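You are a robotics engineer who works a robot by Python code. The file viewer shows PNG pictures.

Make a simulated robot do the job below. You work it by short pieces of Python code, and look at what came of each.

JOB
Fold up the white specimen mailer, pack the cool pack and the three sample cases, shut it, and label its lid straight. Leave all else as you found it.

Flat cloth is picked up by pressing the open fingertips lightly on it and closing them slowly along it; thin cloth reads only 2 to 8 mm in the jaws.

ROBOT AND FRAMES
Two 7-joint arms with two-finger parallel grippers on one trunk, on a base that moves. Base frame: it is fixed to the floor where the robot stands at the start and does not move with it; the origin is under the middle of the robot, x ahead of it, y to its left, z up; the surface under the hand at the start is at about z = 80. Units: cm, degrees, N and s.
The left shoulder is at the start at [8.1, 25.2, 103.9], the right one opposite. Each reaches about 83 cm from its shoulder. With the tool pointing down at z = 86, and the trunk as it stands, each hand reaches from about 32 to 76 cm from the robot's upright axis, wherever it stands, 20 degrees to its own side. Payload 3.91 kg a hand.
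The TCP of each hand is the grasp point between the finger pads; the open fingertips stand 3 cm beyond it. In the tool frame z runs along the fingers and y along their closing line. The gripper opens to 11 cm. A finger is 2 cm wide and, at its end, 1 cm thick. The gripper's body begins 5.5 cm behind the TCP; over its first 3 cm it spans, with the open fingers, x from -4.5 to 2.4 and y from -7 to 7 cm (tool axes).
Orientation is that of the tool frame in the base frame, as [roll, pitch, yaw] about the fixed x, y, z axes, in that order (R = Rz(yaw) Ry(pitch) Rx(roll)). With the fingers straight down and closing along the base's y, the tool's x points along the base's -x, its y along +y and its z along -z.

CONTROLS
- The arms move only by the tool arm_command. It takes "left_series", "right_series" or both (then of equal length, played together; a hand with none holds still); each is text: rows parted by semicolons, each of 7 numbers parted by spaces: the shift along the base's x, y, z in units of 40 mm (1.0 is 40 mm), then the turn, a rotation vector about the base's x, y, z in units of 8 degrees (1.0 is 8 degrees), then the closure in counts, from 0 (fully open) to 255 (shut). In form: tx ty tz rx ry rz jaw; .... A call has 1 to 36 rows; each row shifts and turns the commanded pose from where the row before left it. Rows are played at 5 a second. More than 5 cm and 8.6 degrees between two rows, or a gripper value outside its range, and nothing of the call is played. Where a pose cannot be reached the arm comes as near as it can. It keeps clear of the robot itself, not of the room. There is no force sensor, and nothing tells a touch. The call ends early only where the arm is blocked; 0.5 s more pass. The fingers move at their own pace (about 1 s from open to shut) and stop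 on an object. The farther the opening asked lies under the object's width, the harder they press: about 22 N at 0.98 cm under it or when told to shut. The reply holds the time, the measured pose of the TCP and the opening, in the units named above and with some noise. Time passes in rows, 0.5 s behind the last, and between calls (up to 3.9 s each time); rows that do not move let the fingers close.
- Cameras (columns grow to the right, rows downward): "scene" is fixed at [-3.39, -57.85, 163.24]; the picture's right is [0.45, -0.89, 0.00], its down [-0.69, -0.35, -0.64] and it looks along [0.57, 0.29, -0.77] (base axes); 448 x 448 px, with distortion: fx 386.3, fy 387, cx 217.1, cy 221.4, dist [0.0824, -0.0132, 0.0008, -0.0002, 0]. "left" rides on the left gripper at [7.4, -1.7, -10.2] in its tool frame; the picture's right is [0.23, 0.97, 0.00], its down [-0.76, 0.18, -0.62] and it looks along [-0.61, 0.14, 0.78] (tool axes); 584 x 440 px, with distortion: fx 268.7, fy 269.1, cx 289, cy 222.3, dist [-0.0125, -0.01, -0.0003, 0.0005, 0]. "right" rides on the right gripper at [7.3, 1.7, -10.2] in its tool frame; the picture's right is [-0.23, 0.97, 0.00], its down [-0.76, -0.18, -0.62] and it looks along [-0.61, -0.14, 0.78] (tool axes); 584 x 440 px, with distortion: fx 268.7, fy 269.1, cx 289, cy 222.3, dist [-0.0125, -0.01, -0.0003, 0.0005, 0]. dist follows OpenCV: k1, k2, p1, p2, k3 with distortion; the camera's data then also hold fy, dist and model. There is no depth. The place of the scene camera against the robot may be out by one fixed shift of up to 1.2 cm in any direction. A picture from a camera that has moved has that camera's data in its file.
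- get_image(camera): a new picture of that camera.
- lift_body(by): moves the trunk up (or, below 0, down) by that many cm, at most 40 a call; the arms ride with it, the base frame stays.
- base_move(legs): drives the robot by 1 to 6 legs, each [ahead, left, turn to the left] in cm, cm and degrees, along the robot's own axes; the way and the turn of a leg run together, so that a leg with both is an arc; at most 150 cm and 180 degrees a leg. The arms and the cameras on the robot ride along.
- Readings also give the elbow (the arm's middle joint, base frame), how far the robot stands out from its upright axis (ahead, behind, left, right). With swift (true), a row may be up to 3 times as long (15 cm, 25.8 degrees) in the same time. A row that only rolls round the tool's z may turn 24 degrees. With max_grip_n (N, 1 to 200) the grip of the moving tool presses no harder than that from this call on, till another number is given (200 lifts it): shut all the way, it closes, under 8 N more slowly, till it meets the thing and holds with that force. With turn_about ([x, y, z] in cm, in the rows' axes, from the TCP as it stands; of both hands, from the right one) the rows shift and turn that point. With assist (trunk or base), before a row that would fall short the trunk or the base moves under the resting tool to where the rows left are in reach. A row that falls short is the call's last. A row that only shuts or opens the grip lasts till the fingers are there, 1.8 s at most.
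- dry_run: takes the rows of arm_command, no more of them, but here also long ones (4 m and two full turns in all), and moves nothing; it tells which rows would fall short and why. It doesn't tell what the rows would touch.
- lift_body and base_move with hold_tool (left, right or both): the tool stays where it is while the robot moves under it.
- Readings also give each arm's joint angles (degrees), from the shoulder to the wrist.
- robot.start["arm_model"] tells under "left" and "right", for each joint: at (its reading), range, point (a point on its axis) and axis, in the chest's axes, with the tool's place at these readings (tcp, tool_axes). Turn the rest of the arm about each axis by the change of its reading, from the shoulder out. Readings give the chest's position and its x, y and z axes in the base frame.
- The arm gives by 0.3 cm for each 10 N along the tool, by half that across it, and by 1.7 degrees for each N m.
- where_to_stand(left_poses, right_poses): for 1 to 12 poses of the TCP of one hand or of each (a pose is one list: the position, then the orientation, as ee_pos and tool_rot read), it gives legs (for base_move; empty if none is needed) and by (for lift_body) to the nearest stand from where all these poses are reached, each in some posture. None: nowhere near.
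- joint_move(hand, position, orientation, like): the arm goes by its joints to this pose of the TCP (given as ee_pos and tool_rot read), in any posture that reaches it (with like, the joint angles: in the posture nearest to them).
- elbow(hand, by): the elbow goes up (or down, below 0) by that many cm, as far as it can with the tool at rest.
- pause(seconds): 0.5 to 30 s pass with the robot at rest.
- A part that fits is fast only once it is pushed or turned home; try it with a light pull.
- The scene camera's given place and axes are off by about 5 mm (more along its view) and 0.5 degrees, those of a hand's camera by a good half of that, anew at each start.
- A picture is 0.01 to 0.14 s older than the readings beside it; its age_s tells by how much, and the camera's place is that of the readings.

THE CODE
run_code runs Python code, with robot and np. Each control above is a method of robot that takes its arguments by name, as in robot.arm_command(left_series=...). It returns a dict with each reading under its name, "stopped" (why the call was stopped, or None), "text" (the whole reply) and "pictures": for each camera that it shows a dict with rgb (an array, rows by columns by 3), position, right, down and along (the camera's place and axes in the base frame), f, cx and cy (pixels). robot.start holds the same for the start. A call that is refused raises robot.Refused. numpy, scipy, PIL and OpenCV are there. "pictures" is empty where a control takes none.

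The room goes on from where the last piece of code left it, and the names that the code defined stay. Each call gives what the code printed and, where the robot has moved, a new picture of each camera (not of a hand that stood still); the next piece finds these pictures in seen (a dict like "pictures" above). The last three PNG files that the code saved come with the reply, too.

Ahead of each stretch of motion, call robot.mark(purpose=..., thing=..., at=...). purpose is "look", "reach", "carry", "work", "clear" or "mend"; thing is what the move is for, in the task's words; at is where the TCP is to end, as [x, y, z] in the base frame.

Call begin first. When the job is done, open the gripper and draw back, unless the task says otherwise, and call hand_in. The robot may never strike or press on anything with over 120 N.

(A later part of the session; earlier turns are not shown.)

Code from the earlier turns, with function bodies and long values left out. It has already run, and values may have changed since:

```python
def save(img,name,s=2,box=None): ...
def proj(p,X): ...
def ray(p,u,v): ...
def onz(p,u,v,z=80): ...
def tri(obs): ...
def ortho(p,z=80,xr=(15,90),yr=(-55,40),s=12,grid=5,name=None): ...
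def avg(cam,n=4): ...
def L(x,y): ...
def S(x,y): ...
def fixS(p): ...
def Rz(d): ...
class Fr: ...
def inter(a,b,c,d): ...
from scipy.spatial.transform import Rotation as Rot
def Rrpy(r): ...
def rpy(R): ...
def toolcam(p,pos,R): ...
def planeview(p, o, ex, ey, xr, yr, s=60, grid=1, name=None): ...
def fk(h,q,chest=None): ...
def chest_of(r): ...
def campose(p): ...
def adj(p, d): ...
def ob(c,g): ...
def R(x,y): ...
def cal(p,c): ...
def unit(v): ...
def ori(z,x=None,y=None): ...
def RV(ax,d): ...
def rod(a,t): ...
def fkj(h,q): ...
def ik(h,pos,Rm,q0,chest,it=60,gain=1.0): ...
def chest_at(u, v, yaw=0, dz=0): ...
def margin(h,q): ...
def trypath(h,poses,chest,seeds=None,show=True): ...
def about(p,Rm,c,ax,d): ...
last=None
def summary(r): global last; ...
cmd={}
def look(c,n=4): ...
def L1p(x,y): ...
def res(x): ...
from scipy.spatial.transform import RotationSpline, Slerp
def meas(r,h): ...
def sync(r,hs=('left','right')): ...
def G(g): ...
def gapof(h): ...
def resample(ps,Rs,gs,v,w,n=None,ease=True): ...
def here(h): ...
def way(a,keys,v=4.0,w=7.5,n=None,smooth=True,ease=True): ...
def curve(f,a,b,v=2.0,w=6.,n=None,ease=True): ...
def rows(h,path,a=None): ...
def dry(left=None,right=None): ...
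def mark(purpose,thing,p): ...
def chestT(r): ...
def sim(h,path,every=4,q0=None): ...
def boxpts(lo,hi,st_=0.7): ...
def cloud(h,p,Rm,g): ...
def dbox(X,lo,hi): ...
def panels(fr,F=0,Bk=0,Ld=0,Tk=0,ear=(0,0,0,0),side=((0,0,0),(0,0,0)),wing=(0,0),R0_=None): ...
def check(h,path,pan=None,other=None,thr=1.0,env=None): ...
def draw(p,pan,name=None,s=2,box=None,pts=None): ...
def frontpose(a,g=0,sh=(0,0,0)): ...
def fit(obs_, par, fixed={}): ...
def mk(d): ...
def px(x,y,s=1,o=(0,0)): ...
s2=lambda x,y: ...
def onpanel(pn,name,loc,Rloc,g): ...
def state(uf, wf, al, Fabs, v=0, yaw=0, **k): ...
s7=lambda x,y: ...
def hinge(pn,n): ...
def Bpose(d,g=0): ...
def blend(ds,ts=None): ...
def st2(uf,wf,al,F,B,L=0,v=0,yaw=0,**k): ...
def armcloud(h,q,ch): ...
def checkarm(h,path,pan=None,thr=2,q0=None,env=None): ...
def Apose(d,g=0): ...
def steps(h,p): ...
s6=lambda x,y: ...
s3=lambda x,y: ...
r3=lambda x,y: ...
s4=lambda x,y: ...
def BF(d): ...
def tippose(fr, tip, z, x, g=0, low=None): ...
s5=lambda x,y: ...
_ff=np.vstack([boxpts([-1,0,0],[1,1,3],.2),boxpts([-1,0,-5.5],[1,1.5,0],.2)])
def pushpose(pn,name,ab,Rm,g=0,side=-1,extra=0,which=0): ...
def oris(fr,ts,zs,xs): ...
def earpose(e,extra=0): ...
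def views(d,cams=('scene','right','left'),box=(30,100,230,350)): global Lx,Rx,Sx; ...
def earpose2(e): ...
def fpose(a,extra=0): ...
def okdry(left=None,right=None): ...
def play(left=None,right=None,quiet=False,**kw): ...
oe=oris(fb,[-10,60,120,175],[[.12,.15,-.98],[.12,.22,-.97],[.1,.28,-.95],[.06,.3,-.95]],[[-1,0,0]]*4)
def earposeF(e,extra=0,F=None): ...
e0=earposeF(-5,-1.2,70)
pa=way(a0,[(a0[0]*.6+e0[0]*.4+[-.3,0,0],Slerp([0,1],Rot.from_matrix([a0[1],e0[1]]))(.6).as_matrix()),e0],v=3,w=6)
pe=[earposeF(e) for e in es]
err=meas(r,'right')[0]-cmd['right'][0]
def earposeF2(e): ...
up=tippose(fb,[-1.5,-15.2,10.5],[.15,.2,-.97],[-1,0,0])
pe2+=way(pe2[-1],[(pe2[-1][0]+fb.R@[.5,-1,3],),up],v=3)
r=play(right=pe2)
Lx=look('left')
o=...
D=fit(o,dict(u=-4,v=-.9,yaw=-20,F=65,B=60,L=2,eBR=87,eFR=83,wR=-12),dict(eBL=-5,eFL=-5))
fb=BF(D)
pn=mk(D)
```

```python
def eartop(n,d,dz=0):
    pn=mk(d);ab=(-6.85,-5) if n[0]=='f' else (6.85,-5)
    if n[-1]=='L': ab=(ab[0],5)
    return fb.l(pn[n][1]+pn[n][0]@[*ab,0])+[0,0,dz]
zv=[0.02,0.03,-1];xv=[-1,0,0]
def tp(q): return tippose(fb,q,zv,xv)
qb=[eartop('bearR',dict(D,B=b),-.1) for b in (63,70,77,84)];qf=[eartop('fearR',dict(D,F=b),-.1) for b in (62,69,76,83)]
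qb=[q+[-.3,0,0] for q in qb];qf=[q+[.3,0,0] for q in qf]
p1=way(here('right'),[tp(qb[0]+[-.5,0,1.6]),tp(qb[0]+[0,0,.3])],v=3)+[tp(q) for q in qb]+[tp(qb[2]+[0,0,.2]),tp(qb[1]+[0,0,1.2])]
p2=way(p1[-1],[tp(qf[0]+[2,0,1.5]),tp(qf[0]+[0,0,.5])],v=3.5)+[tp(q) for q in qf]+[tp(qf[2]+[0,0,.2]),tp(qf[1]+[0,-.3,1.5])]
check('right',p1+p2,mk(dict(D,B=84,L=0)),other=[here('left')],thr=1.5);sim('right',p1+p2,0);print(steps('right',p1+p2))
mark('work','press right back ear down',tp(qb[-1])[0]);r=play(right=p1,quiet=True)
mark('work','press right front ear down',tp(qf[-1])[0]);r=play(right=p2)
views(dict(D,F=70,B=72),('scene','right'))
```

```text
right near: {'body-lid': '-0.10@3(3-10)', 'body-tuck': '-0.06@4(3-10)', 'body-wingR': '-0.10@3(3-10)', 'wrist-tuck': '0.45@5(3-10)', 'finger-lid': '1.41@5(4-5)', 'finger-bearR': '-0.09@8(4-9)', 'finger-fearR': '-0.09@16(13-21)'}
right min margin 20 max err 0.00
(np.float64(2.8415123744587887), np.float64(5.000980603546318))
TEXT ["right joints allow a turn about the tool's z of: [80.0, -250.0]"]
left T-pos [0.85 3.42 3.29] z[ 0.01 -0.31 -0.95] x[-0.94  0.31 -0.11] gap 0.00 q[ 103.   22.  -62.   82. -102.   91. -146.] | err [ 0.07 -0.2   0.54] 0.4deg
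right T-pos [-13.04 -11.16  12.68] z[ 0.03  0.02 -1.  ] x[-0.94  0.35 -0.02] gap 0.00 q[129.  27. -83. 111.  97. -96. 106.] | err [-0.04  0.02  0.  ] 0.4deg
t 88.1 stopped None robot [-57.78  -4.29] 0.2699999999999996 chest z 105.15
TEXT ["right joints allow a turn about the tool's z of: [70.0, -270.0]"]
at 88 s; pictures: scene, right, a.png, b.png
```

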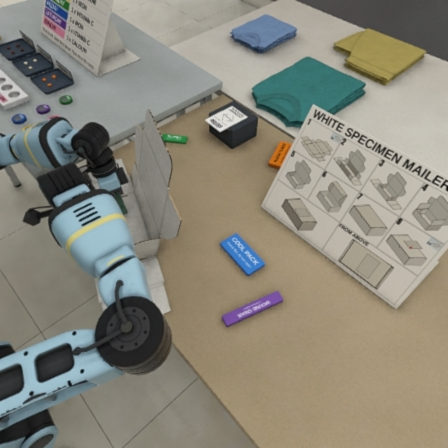

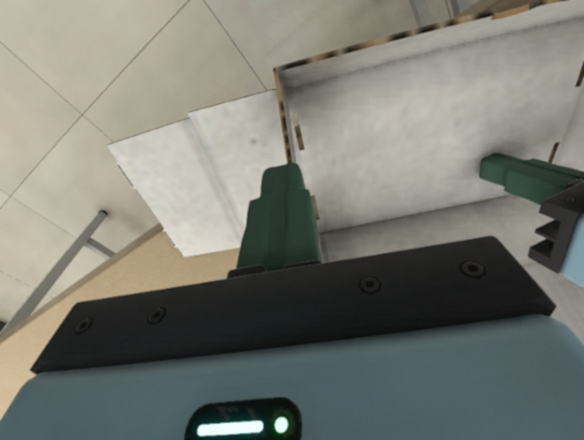

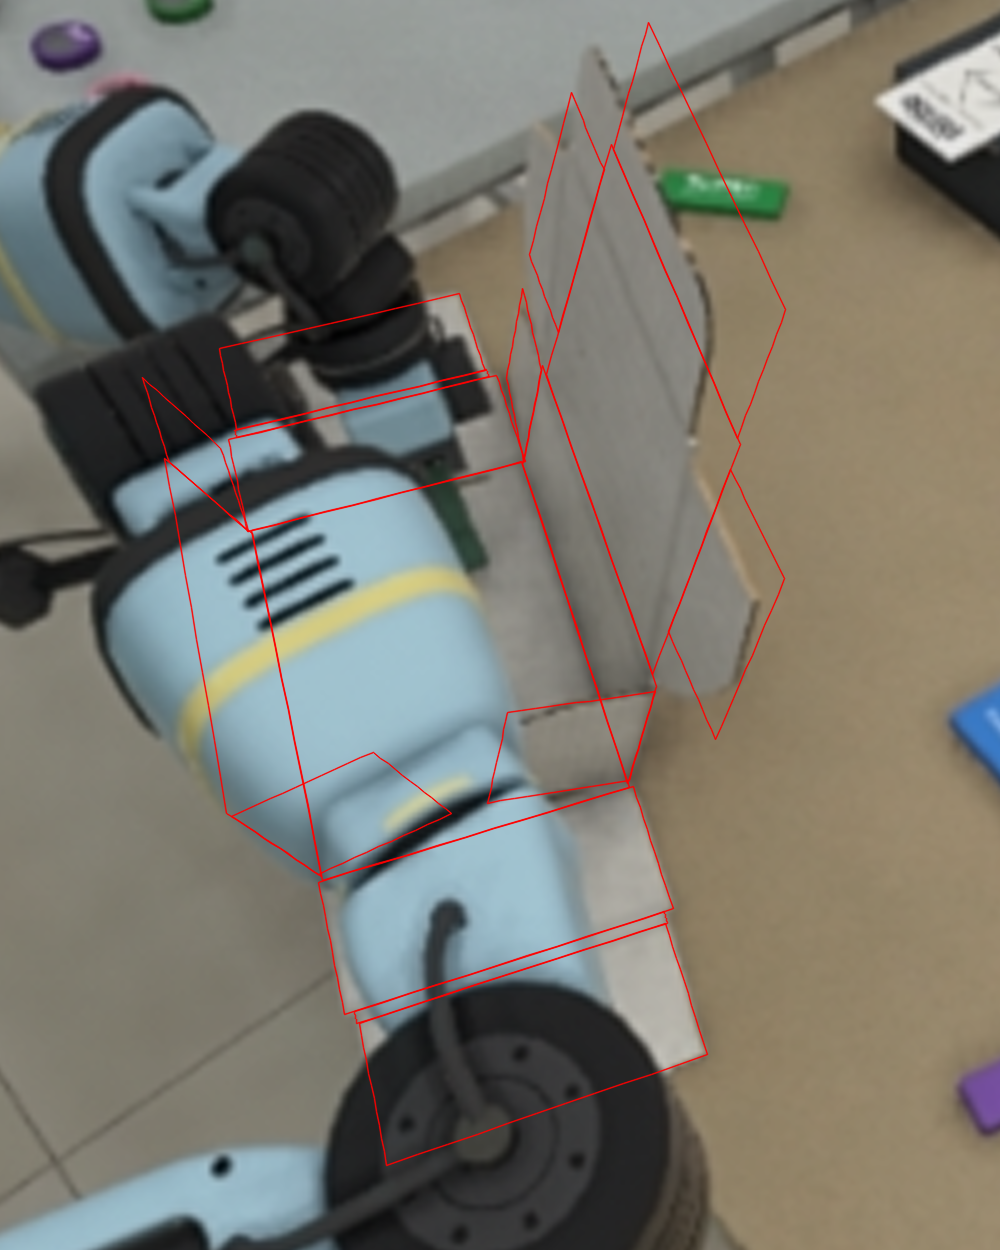

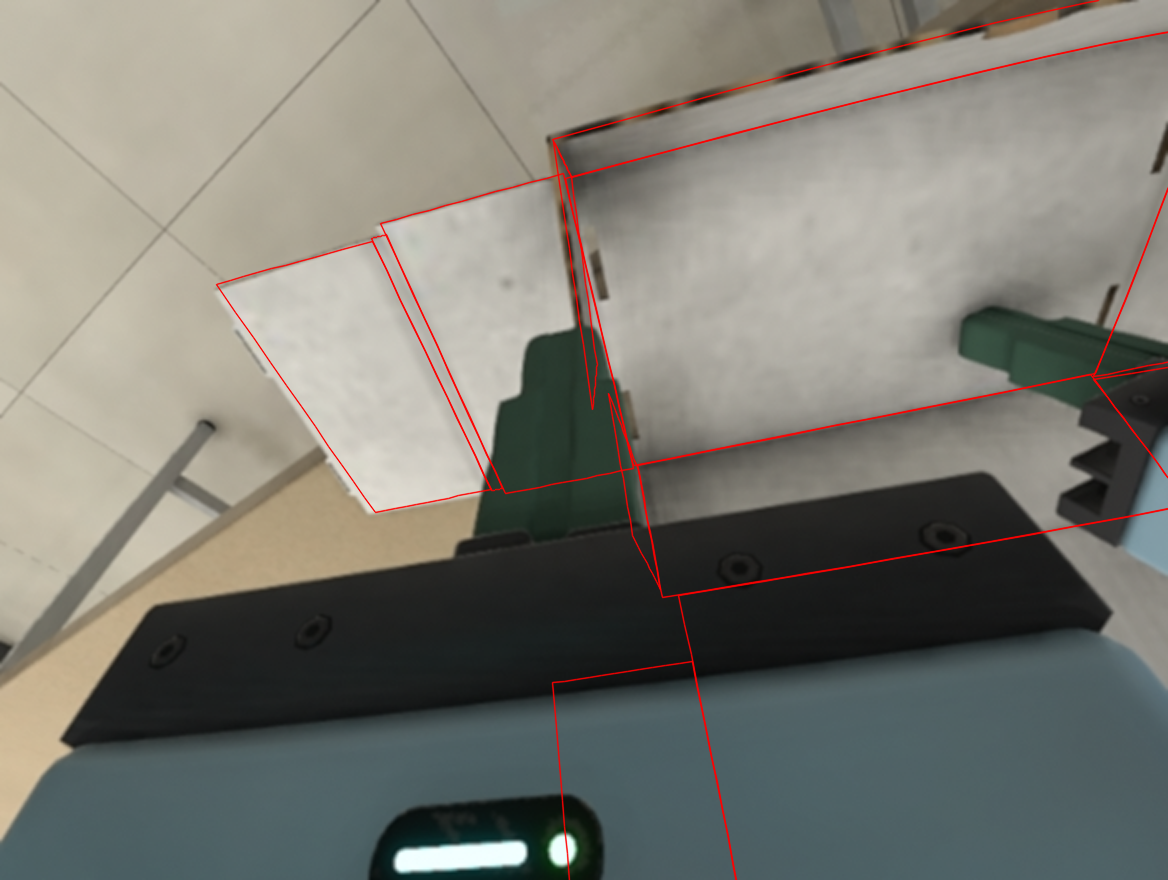

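```python
D.update(F=70,B=72,L=2,wR=-10,eFR=86,eBR=87)
def rollstate(Th,S):
    a=np.interp(Th,[0,25,140,270],[0,22,90,90]);b=(Th-a)/2
    return {'s'+S:a,'b'+S:b,'i'+S:b}
def rollpose(Th,S,D,extra=0,ub=None,s=5.3):
    sg=-1 if S=='R' else 1;fb=BF(D)
    lean=np.radians(np.interp(Th,[0,100,175,225,262],LEAN))
    Rm=fb.R@ori([np.interp(Th,[0,100],FWD),-sg*np.sin(lean),-np.cos(lean)],x=[-1,0,0])
    u=np.interp(Th,[0,40,130],[UB,UB,0]) if ub is None else ub
    pn=mk(dict(D,**rollstate(Th,S)))
    g=5.6
    for it in range(3):
        k=pushpose(pn,'inner'+S,(u,sg*s),Rm,g,extra=extra,which=-sg)
        if Th<185: break
        # outer finger just behind the outer wall
        X=fb.l(((_ff+[0,g/2,0])*[1,sg,1])@Rm.T+k[0]);X=X[X[:,2]<7.7]
        g=min(5.6,g-((sg*X[:,1]).min()-OUT))
    return k
LEAN=[45,38,20,8,0];FWD=[.1,.05];UB=-2.5;OUT=12.25
Ths=np.r_[np.linspace(0,180,19)[1:],190,200,210,220,228,236,244,252,260]
pr=[rollpose(t,'R',D) for t in Ths]
r0=rollpose(0,'R',D,extra=-.8)
for t,k in zip(np.r_[0,Ths],[r0]+pr): print(int(t),fb.l(k[0]+k[1]@[0,k[2]/2+.5,3]),fb.l(k[0]+k[1]@[0,-k[2]/2,3]),round(k[2],2))
pa=way(here('right'),[(fb.w([-4,-24,11]),Slerp([0,1],Rot.from_matrix([cmd['right'][1],r0[1]]))(.5).as_matrix(),3),(r0[0]+fb.R@[-.5,-4.8,3],r0[1],5.6),(r0[0]+fb.R@[0,-3.0,-.1],),r0],v=4)
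check('right',pa,mk(D),other=[here('left')],thr=1.5);check('right',pr,lambda i:mk(dict(D,**rollstate(Ths[i],'R'))),other=[here('left')],thr=1.5)
checkarm('right',pa+pr,mk(D));sim('right',pa+pr,5);dry(right=pa+pr);print(steps('right',pa+pr))
```

```text
0 [ -2.5  -25.55  -4.16] [ -2.5  -29.86  -8.47] 5.6
10 [ -2.5  -25.85  -0.4 ] [ -2.5  -30.21  -4.66] 5.6
20 [ -2.5  -25.4    2.88] [ -2.5  -29.81  -1.32] 5.6
30 [ -2.5  -24.67   5.18] [ -2.5  -29.14   1.02] 5.6
40 [ -2.5  -23.68   7.09] [ -2.5  -28.2    2.99] 5.6
50 [ -2.22 -22.44   8.74] [ -2.22 -27.01   4.7 ] 5.6
60 [ -1.94 -21.18  10.02] [ -1.94 -25.8    6.03] 5.6
70 [ -1.67 -19.74  11.1 ] [ -1.67 -24.41   7.17] 5.6
80 [ -1.39 -18.16  11.97] [ -1.39 -22.87   8.1 ] 5.6
90 [ -1.11 -16.47  12.6 ] [ -1.11 -21.23   8.78] 5.6
100 [ -0.83 -14.7   12.96] [ -0.83 -19.51   9.21] 5.6
110 [ -0.56 -12.92  13.07] [ -0.56 -17.88   9.52] 5.6
120 [ -0.28 -11.17  12.91] [ -0.28 -16.27   9.57] 5.6
130 [-0.   -9.47 12.49] [ -0.   -14.71   9.37] 5.6
140 [-0.   -7.88 11.84] [  0.   -13.24   8.94] 5.6
150 [-0.   -7.23 11.02] [  0.   -12.71   8.35] 5.6
160 [-0.   -6.76 10.17] [ -0.   -12.35   7.72] 5.6
170 [-0.   -6.46  9.31] [ -0.   -12.14   7.1 ] 5.6
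180 [-0.   -6.29  8.42] [ -0.   -12.06   6.45] 5.6
190 [-0.   -6.27  7.51] [ -0.   -12.12   5.79] 5.6
200 [-0.   -6.39  6.61] [ -0.   -12.26   5.14] 5.55
210 [-0.   -6.66  5.73] [ -0.   -12.26   4.58] 5.21
220 [-0.   -7.07  4.91] [ -0.   -12.26   4.07] 4.75
228 [-0.   -7.5   4.31] [ -0.   -12.26   3.69] 4.3
236 [-0.   -8.    3.76] [ -0.   -12.25   3.34] 3.78
244 [ 0.   -8.57  3.29] [ -0.   -12.25   3.04] 3.19
252 [-0.   -9.2   2.89] [ -0.   -12.25   2.78] 2.55
260 [-0.   -9.89  2.59] [ -0.   -12.25   2.57] 1.86
right near: {'finger-fearR': '0.92@0(0-0)', 'finger-innerR': '0.56@10(10-10)'}
right near: {'finger-innerR': '-0.00@26(0-26)', 'finger-bridgeR': '0.20@15(13-26)', 'finger-outerR': '-0.10@17(14-26)', 'finger-bearR': '-0.02@26(15-26)', 'finger-fearR': '-0.05@26(16-26)'}
right arm near: {}
   0 [129.  32. -83. 116.  96. -93. 105.] e0.0 elbow [-20. -44.  27.]
   5 [110.  81. -79. 138.  90. -57.  79.] e0.0 elbow [-42. -62.  23.]
   10 [ 94.  81. -90. 130.  79. -27.  68.] e0.0 elbow [-42. -62.  20.]
   15 [109.  78. -77. 136.  92. -50.  79.] e0.0 elbow [-40. -61.  22.]
   20 [117.  59. -74. 127.  91. -62.  90.] e0.0 elbow [-30. -56.  23.]
   25 [122.  39. -79. 114.  88. -74.  97.] e0.0 elbow [-22. -48.  24.]
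   30 [124.  31. -85. 108.  87. -82.  98.] e0.0 elbow [-20. -44.  24.]
   35 [125.  27. -90. 104.  88. -87.  98.] e0.0 elbow [-19. -41.  25.]
   37 [126.  25. -92. 103.  89. -89.  98.] e0.0 elbow [-18. -41.  25.]
right min margin 6 max err 0.00
38 rows: every row is in reach
(np.float64(3.821812197687303), np.float64(6.714213764842991))
at 88 s; pictures: scene
```

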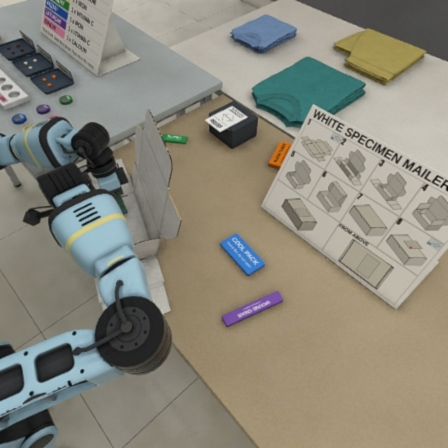

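```python
def rollpose(Th,S,D,extra=0,ub=None,s=5.3):
    sg=-1 if S=='R' else 1;fb=BF(D)
    lean=np.radians(np.interp(Th,[0,100,175,225,262],LEAN))
    Rm=fb.R@ori([np.interp(Th,[0,100],FWD),-sg*np.sin(lean),-np.cos(lean)],x=[-1,0,0])
    u=np.interp(Th,[0,40,130],[UB,UB,0]) if ub is None else ub
    pn=mk(dict(D,**rollstate(Th,S)))
    g=5.9
    for it in range(4):
        k=pushpose(pn,'inner'+S,(u,sg*s),Rm,g,extra=extra,which=-sg)
        if Th<195: break
        X=fb.l(((_ff+[0,g/2,0])*[1,sg,1])@Rm.T+k[0]);X=X[X[:,2]<7.7]
        g=min(5.9,g-((sg*X[:,1]).min()-OUT))
    return k
Th1=np.r_[5,np.linspace(0,180,19)[1:]];pr=[rollpose(t,'R',D) for t in Th1];r0=rollpose(0,'R',D,extra=-.8)
pa=way(here('right'),[(fb.w([-4,-24,11]),Slerp([0,1],Rot.from_matrix([cmd['right'][1],r0[1]]))(.5).as_matrix(),3),(r0[0]+fb.R@[-.5,-5.2,3],r0[1],5.9),(r0[0]+fb.R@[0,-3.0,-.1],),r0],v=4)
check('right',pa,mk(D),thr=1)
mark('reach','right side wall',r0[0]);r=play(right=pa,quiet=True)
mark('work','roll right side wall',pr[-1][0]);r=play(right=pr[:10])
views(dict(D,**rollstate(90,'R')),('scene','right'))
```

```text
right near: {'finger-fearR': '0.93@0(0-0)', 'finger-innerR': '0.56@10(10-10)'}
TEXT ["right joints allow a turn about the tool's z of: [100.0, -240.0]"]
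left T-pos [0.87 3.41 3.29] z[ 0.01 -0.31 -0.95] x[-0.94  0.31 -0.11] gap 0.00 q[ 103.   22.  -62.   82. -102.   91. -146.] | err [ 0.08 -0.2   0.54] 0.4deg
right T-pos [-12.37 -20.5   12.82] z[ 0.27  0.56 -0.78] x[-0.92  0.38 -0.04] gap 5.88 q[117.  63. -75. 130.  92. -60.  89.] | err [-0.08 -0.07  0.04] 0.3deg
t 93.1 stopped None robot [-57.77  -4.29] 0.2699999999999996 chest z 105.16
TEXT ["right joints allow a turn about the tool's z of: [80.0, -260.0]"]
at 93 s; pictures: scene, right, a.png, b.png
```

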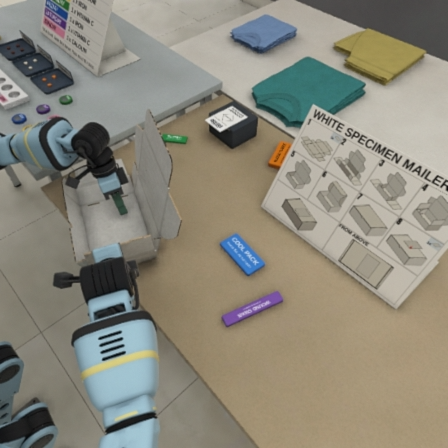

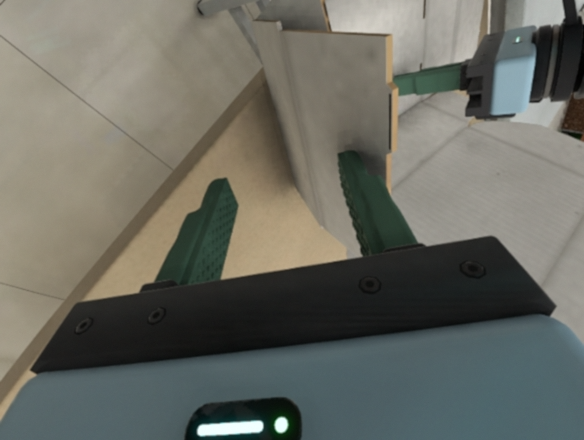

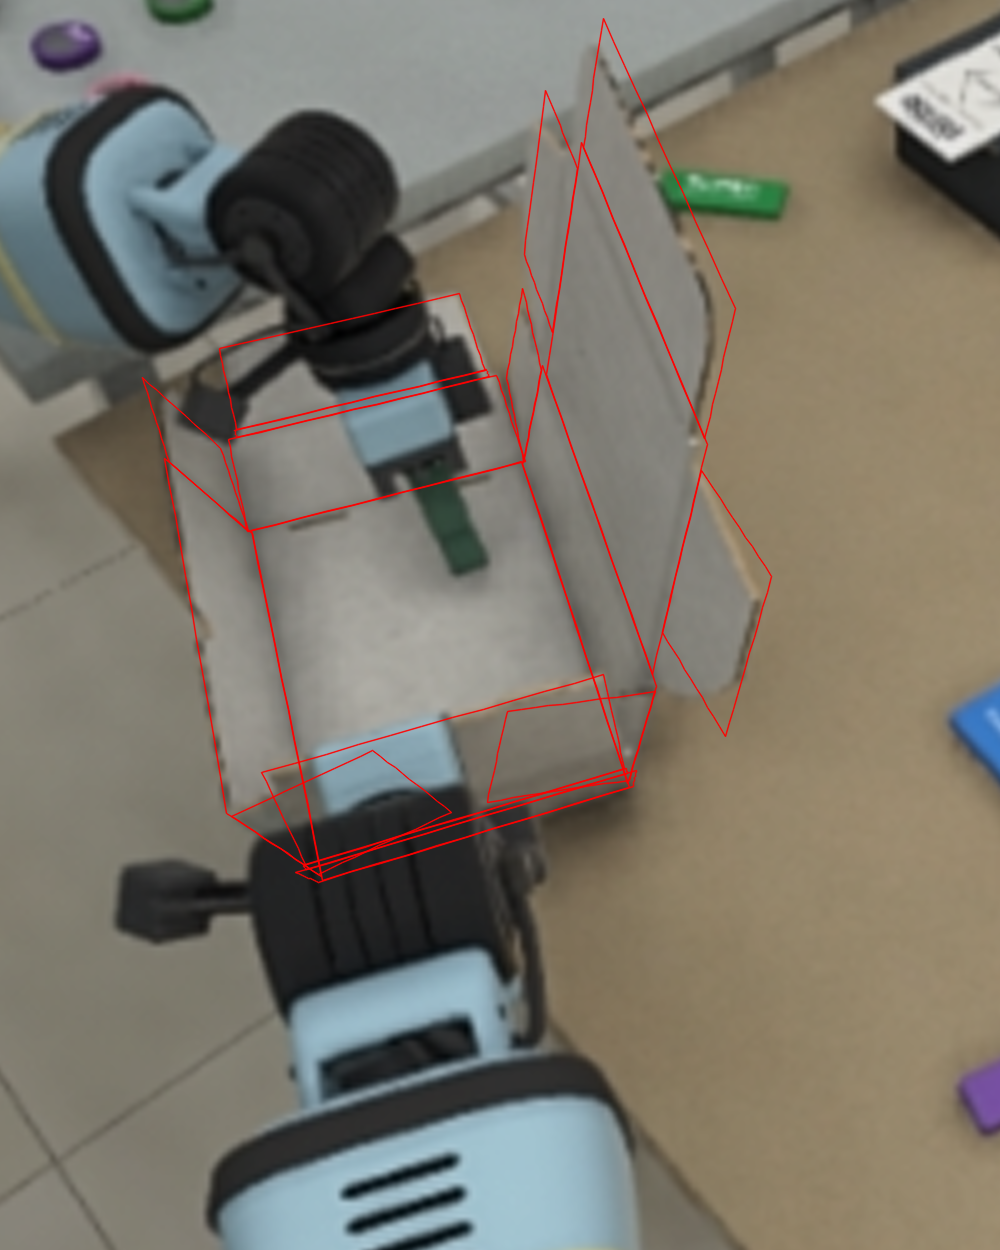

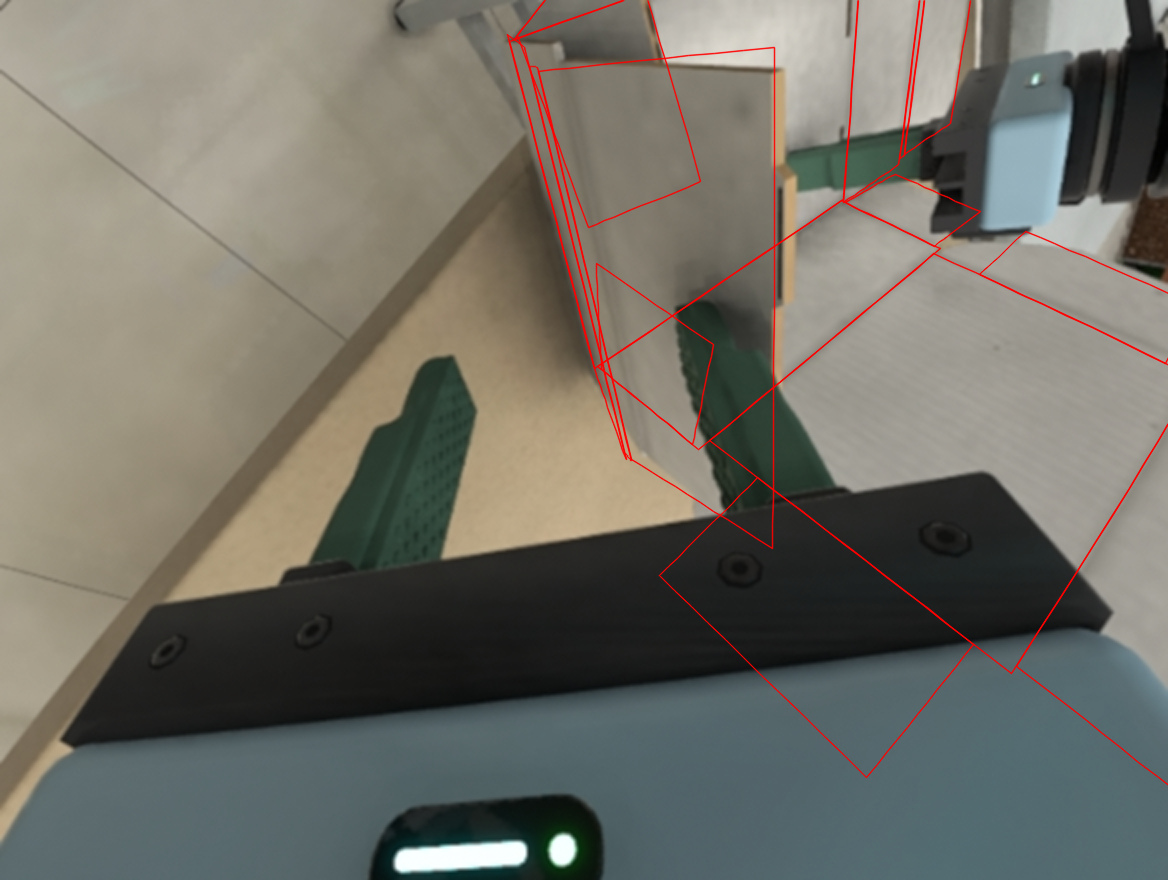

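```python
r=play(right=pr[10:])
views(dict(D,**rollstate(180,'R')),('right','left'))
```

```text
left T-pos [0.85 3.43 3.3 ] z[ 0.02 -0.31 -0.95] x[-0.94  0.31 -0.12] gap 0.00 q[ 103.   22.  -62.   83. -102.   91. -146.] | err [ 0.06 -0.19  0.55] 0.3deg
right T-pos [ -7.57 -10.73  10.72] z[ 0.17  0.3  -0.94] x[-0.93  0.36 -0.05] gap 6.01 q[125.  34. -84. 110.  88. -77.  98.] | err [0.01 0.23 0.58] 1.0deg
t 95.3 stopped None robot [-57.77  -4.29] 0.2699999999999996 chest z 104.92
TEXT ["right joints allow a turn about the tool's z of: [70.0, -270.0]"]
at 96 s; pictures: scene, right, b.png, c.png
```

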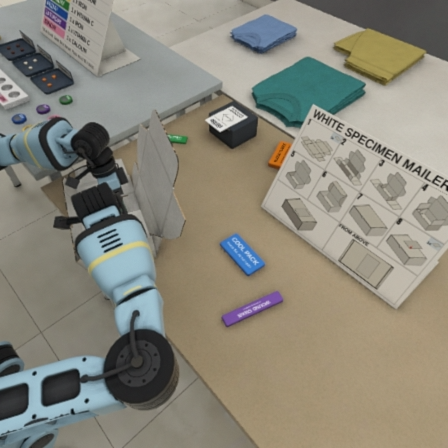

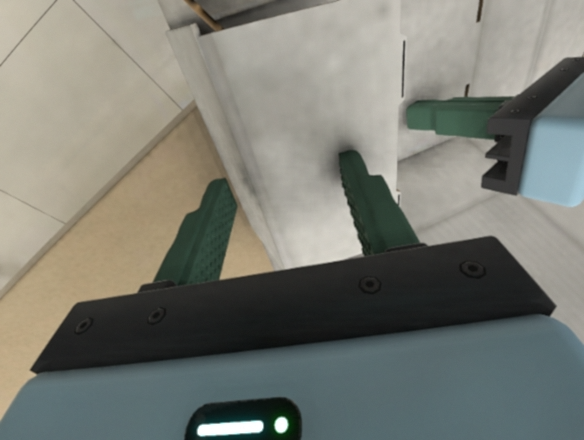

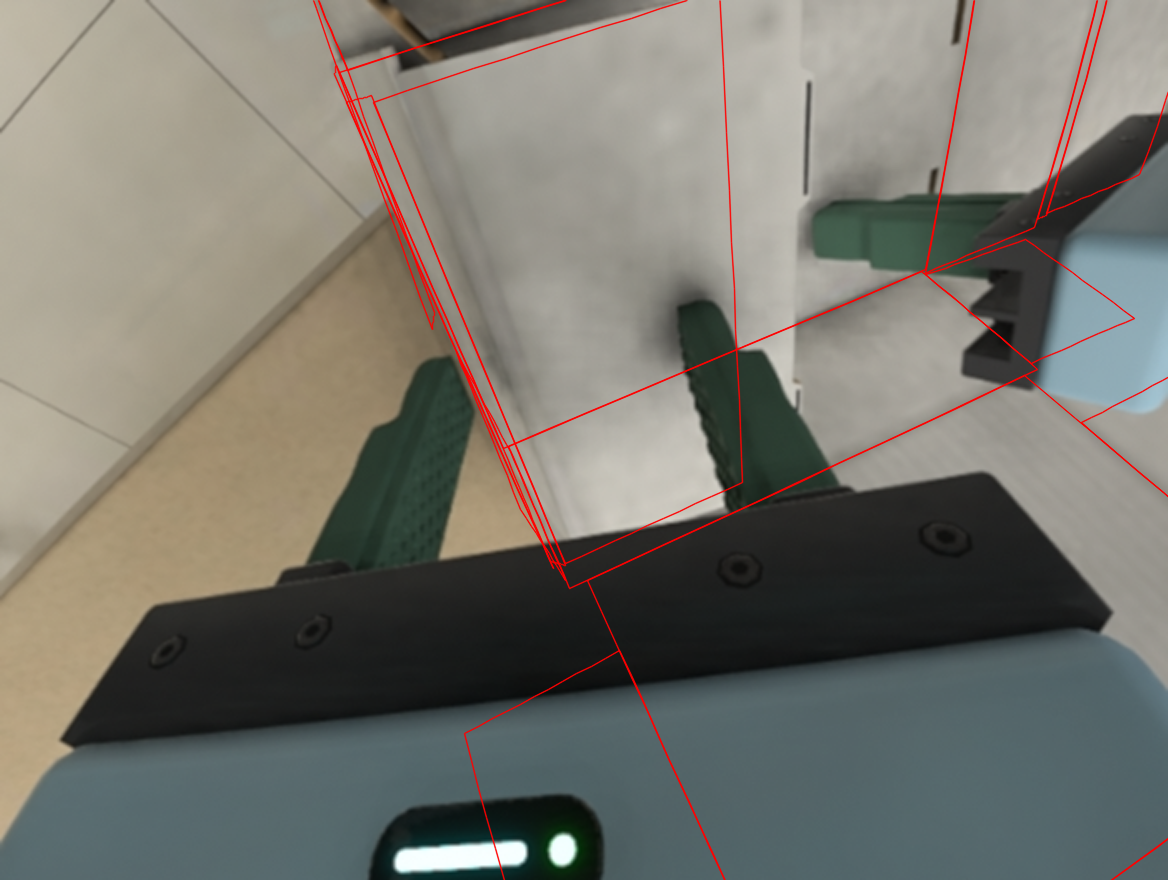

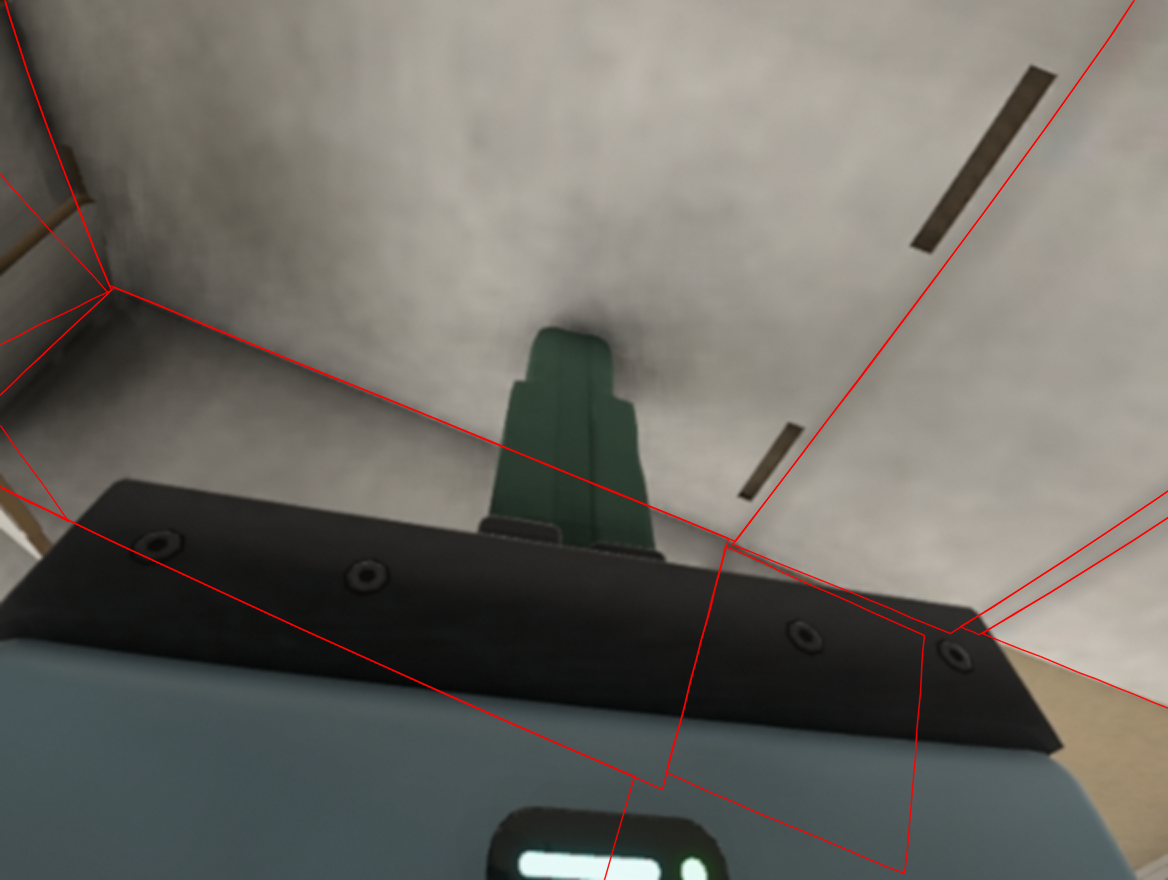

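```python
Sx=look('scene');save(Sx['rgb'],'a.png',6,(40,100,210,290));save(Rx['rgb'],'b.png',3,(130,0,500,290));save((255*(Lx['rgb']/255.)**.6).astype(np.uint8),'c.png',4,(0,0,160,300))
```

```text
at 96 s; pictures: a.png, b.png, c.png
```

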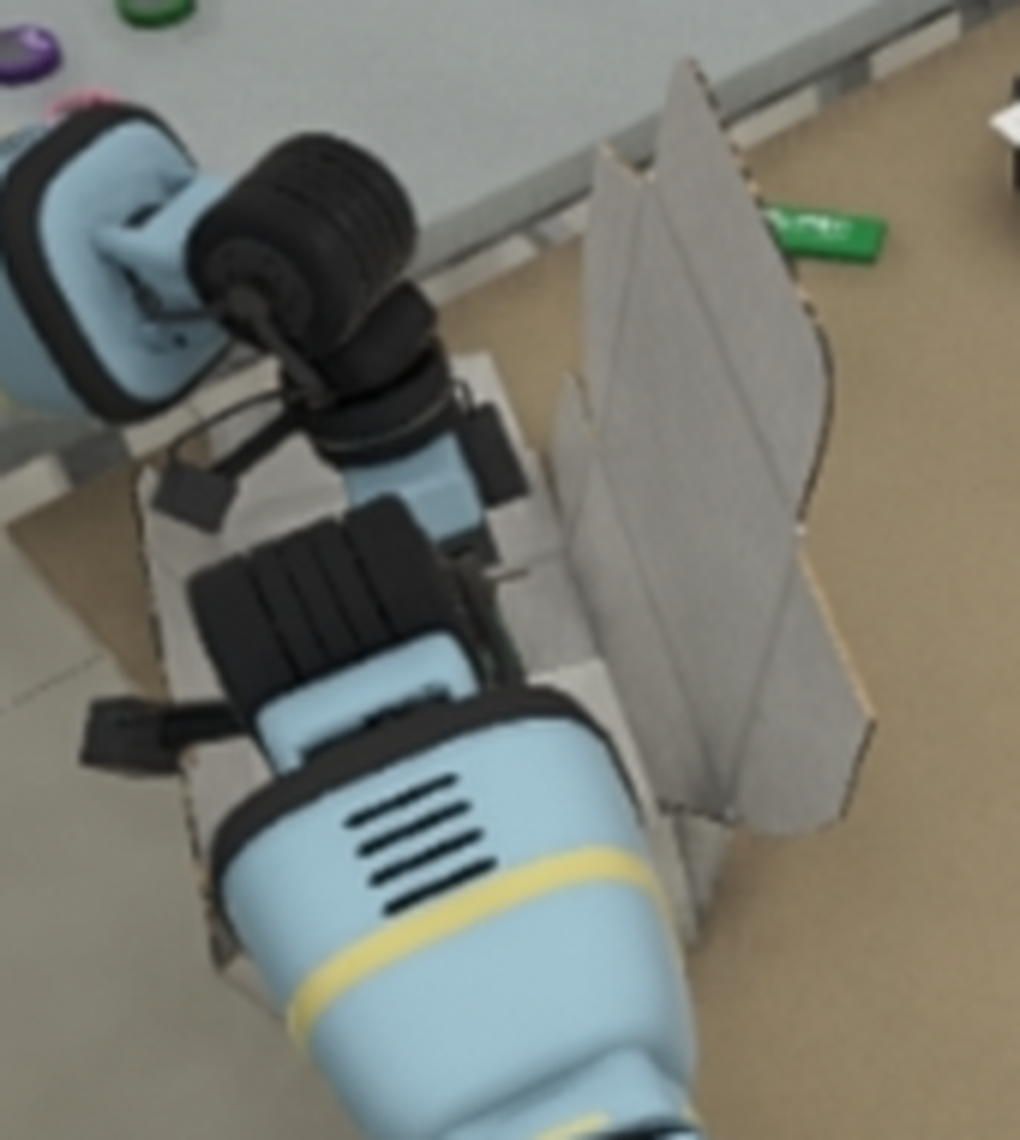

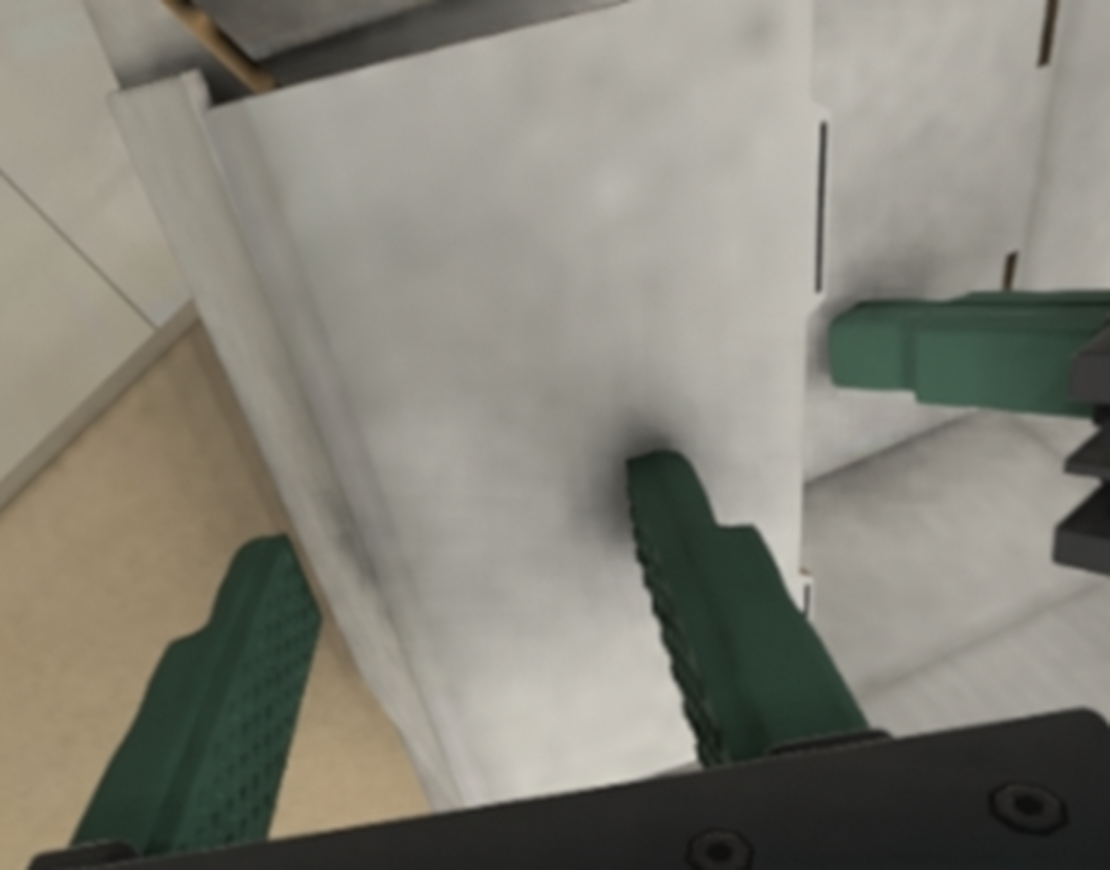

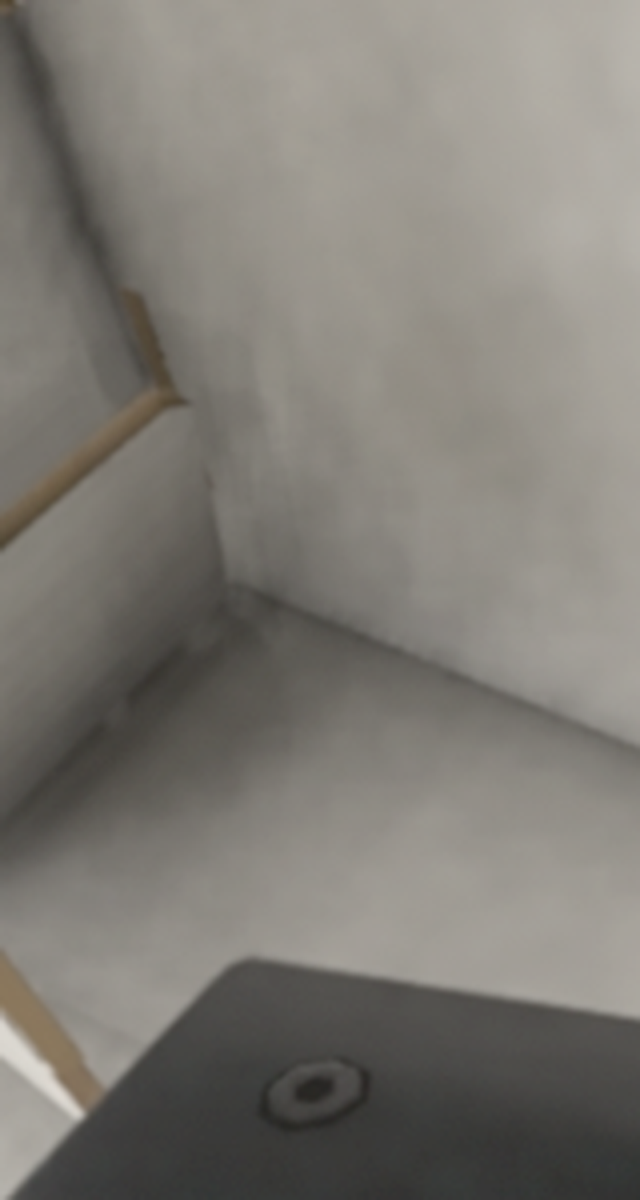

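```python
r3=lambda x,y:px(x,y,3,(130,0));l4=lambda x,y:px(x,y,4);s6=lambda x,y:px(x,y,6,(40,100))
o=[(Rx,r3(195,70),'outerR',(-7.8,-7.55,0)),(Rx,r3(108,94),'outerR',(-7.8,0,-.1)),(Rx,r3(823,122),'innerR',(-5.4,-7.35,-.1)),(Rx,r3(819,292),'innerR',(-2.7,-7.35,-.1)),(Rx,r3(807,585),'innerR',(2.7,-7.35,-.1)),(Rx,r3(1045,66),'floor',(-2.5,11.42,.1)),(Rx,r3(1011,254),'floor',(2.5,11.42,.1)),
(Lx,l4(178,398),'bearR',(.3,-7.25)),(Lx,s2(1045,70),'floor',(-5.6,11.42,.1)),(Lx,s2(745,497),'floor',(5.6,11.42,.1)),(Lx,l4(130,291),'floor',(2.5,-11.42,.1)),
(Sx,s6(603,660),'innerR',(7.15,-7.2)),(Sx,s6(876,718),'wingR',(12.2,-6.7)),(Sx,s6(601,145),'wingL',(12.2,6.7)),(Sx,s6(732,818),'lid',(.3,-11.1)),(Sx,s6(570,372),'bearL',(5.7,7.25)),(Sx,s6(220,970),'front',(-7.45,-11.8)),(Sx,s6(135,475),'fearL',(-5.7,7.25))]
d10=fit(o,dict(u=D['u'],v=D['v'],yaw=D['yaw'],F=66,B=68,L=2,eBR=100,sR=95,bR=30,iR=50,wR=-10),dict(eBL=-5,eFL=-5,eFR=100));draw(Rx,mk(d10),'a.png');draw(Lx,mk(d10),'b.png');
pn=mk(d10);fb=BF(d10)
for n,ab in(('fearR',(-6.85,-5)),('fearR',(-5.7,-7.25)),('bearR',(6.85,-5)),('bearR',(5.7,-7.25)),('innerR',(0,0)),('innerR',(0,-7.2)),('bridgeR',(0,0))): print(n,fb.l(pn[n][1]+pn[n][0]@[*ab,0]))
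pm,Rm=meas(last,'right');print(fb.l(pm+Rm@[0,3.5,3]),fb.l(pm+Rm@[0,-3,3]))
```

```text
{'eBL': -5.0, 'eFL': -5.0, 'eFR': 100.0, 'u': -3.83, 'v': -1.11, 'yaw': -20.43, 'F': 73.01, 'B': 68.03, 'L': 5.96, 'eBR': 125.73, 'sR': 98.37, 'bR': 65.93, 'iR': 3.1, 'wR': -12.05} res [ 0.3  1.9  0.1 -0.2  0.6 -1.9 -0.5  7.  -0.4 -0.4  0.5  1.   1.1  1.3  0.  -0.1  0.2 -0.7 -0.4  0.2 -0.9 -1.9 -0.5 -0.4 -0.1 -0.4  0.1 -1.6  0.4 -2.2 -0.
 -0.4 -0.2  0.1 -0.  -1.3]
fearR [ -4.89 -10.93   8.09]
fearR [ -2.44 -10.54   7.64]
bearR [ 6.4  -8.88  7.97]
bearR [ 4.27 -7.57  7.59]
innerR [  0.   -10.33   7.75]
innerR [ 0.   -3.3   9.32]
bridgeR [  0.   -10.95   7.57]
[ 0.01 -6.01  9.08] [  0.   -12.13   6.89]
at 96 s; pictures: a.png, b.png
```

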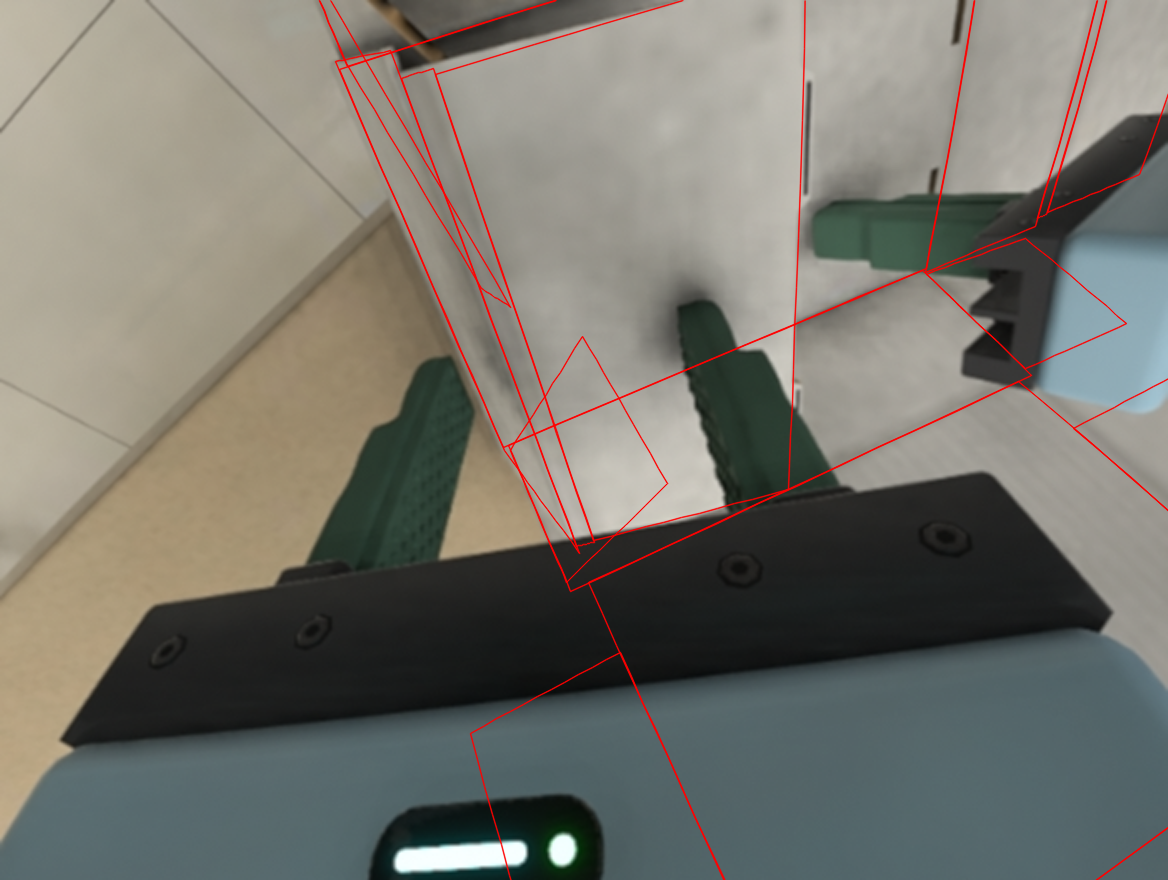

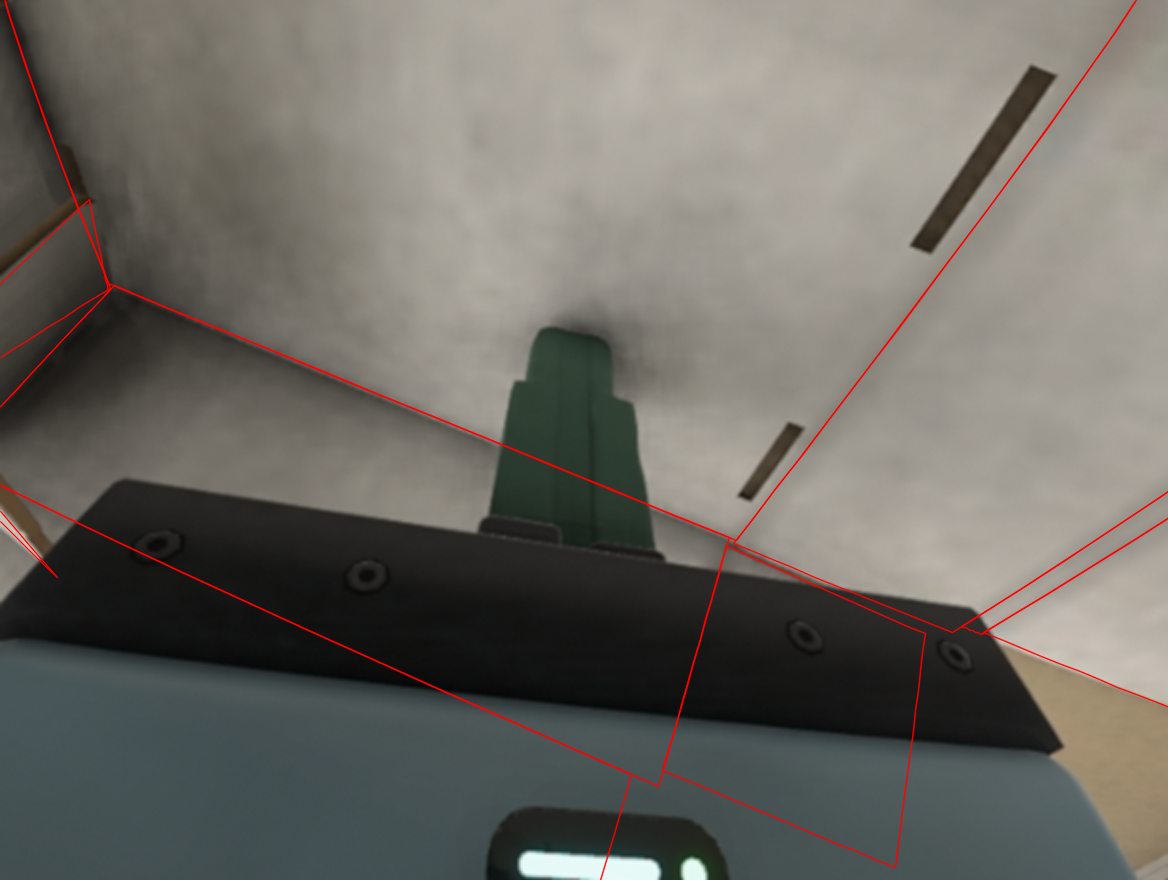

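```python
D=dict(d10);fb=BF(D)
def mkear(oe,S,front,rr,Dd,s=5.6):
    sg=1 if S=='L' else -1;key=('eF' if front else 'eB')+S;nm=('fear' if front else 'bear')+S
    return lambda e,extra=0,**k: pushpose(mk(dict(Dd,**{key:e},**k)),nm,((-1 if front else 1)*np.interp(e,*rr),sg*s),oe(e),extra=extra)
for z0 in ([-.1,-.77,-.63],[.2,-.7,-.68],[.35,-.65,-.67],[.3,-.55,-.78]):
    oe=oris(fb,[-10,30,90,130,175],[z0,z0,[.25,-.5,-.82],[.26,-.35,-.9],[.28,-.25,-.92]],[[-1,0,0]]*5)
    eb=mkear(oe,'L',False,([-8,50],[3.6,2.0]),D,s=5.9);k=eb(-5,-1.0)
    print(z0,np.linalg.norm(k[0]-19*k[1][:,2]-fk('left',last['left_joint angles'],chestT(last))[2][1]));check('left',[k,eb(10),eb(25)],lambda i:mk(dict(D,eBL=[-5,10,25][i])),thr=1.2)
    trypath('left',[k[:2]],chestT(last),seeds=[last['left_joint angles']])
```

```text
[-0.1, -0.77, -0.63] 72.4078420232888
left near: {'finger-bearL': '0.00@2(0-2)'}
   [ 112.   13.  -51.   23.  -80.  106. -165.] err 11.27 elbow [-18.  26.  19.]
[0.2, -0.7, -0.68] 66.71459675963334
left near: {'finger-table': '0.73@0(0-0)', 'finger-bearL': '-0.01@2(0-2)', 'body-wingL': '0.75@0(0-0)'}
   [ 110.   13.  -49.   24.  -84.   90. -171.] err 7.00 elbow [-18.  27.  18.]
[0.35, -0.65, -0.67] 63.95523411358213
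left near: {'finger-table': '0.35@0(0-0)', 'finger-bearL': '0.03@2(0-2)', 'body-wingL': '0.31@0(0-0)'}
   [ 109.   12.  -45.   23.  -87.   82. -172.] err 6.70 elbow [-18.  26.  18.]
[0.3, -0.55, -0.78] 64.11862589595674
left near: {'finger-table': '0.34@0(0-0)', 'finger-bearL': '0.03@1(0-2)', 'body-wingL': '-0.09@0(0-1)'}
   [ 113.   10.  -54.   20.  -87.   82. -172.] err 6.76 elbow [-17.  24.  20.]
at 96 s; pictures: none, as the robot has not moved
```

```python
ch2=chest_at(-55.5,-2.5,yaw=-20,dz=-.4)
oeB=oris(fb,[-10,30,90,130,175],[[0,-.76,-.65],[.05,-.74,-.66],[.18,-.55,-.82],[.24,-.38,-.9],[.28,-.28,-.92]],[[-1,0,0]]*5)
eb=mkear(oeB,'L',False,([-8,50],[3.6,1.9]),D)
oeF=oris(fb,[-10,60,120,175],[[.12,-.15,-.98],[.12,-.22,-.97],[.1,-.28,-.95],[.06,-.3,-.95]],[[-1,0,0]]*4)
ef=mkear(oeF,'L',True,([0,110],[3.6,1.8]),D,s=5.4)
top=tippose(fb,[-.6,12,7.3],[0,0,-1],[0,-1,0],5)
seq=[eb(-5,-1.2),eb(40),eb(90),eb(170),ef(-5,-1.2),ef(90),ef(170),top]
trypath('left',[k[:2] for k in seq],ch2,seeds=[[100,25,-62,83,-100,90,-125]])
trypath('right',[cmd['right'],rollpose(260,'R',D)[:2]],ch2,seeds=[last['right_joint angles']])
check('left',seq,mk(D),other=[here('right')],thr=1.5)
```

```text
[  93.   44.  -36.   51.  -77.  100. -172.] err 1.85 elbow [-10.  31.  13.]
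   [  77.   58.  -28.   81.  -72.   92. -165.] err 0.00 elbow [-16.  39.  12.]
   [  74.   65.  -30.  105.  -81.   81. -148.] err 0.00 elbow [-18.  42.  14.]
   [  90.   55.  -48.  111. -103.   85. -131.] err 0.00 elbow [-13.  37.  14.]
   [  77.   94.  -44.  136.  -87.   76. -136.] err 0.00 elbow [-27.  49.  25.]
   [  86.   71.  -44.  121.  -89.   89. -135.] err 0.00 elbow [-18.  44.  18.]
   [  88.   68.  -50.  128.  -89.   86. -124.] err 0.00 elbow [-17.  42.  17.]
   [111.  59. -64. 113. -90. 106. -38.] err 0.00 elbow [-12.  38.  21.]
   [125.  10. -84.  94.  90. -77.  86.] err 0.00 elbow [-26. -43.  25.]
   [128.   1. -93.  86.  91. -86.  85.] err 0.00 elbow [-25. -38.  26.]
left near: {'finger-table': '1.04@0(0-0)', 'finger-bearL': '1.07@0(0-0)', 'body-wingL': '1.25@0(0-0)', 'finger-back': '0.87@3(3-3)', 'finger-fearL': '1.16@4(4-4)', 'finger-front': '0.90@6(6-6)'}
at 96 s; pictures: none, as the robot has not moved
```

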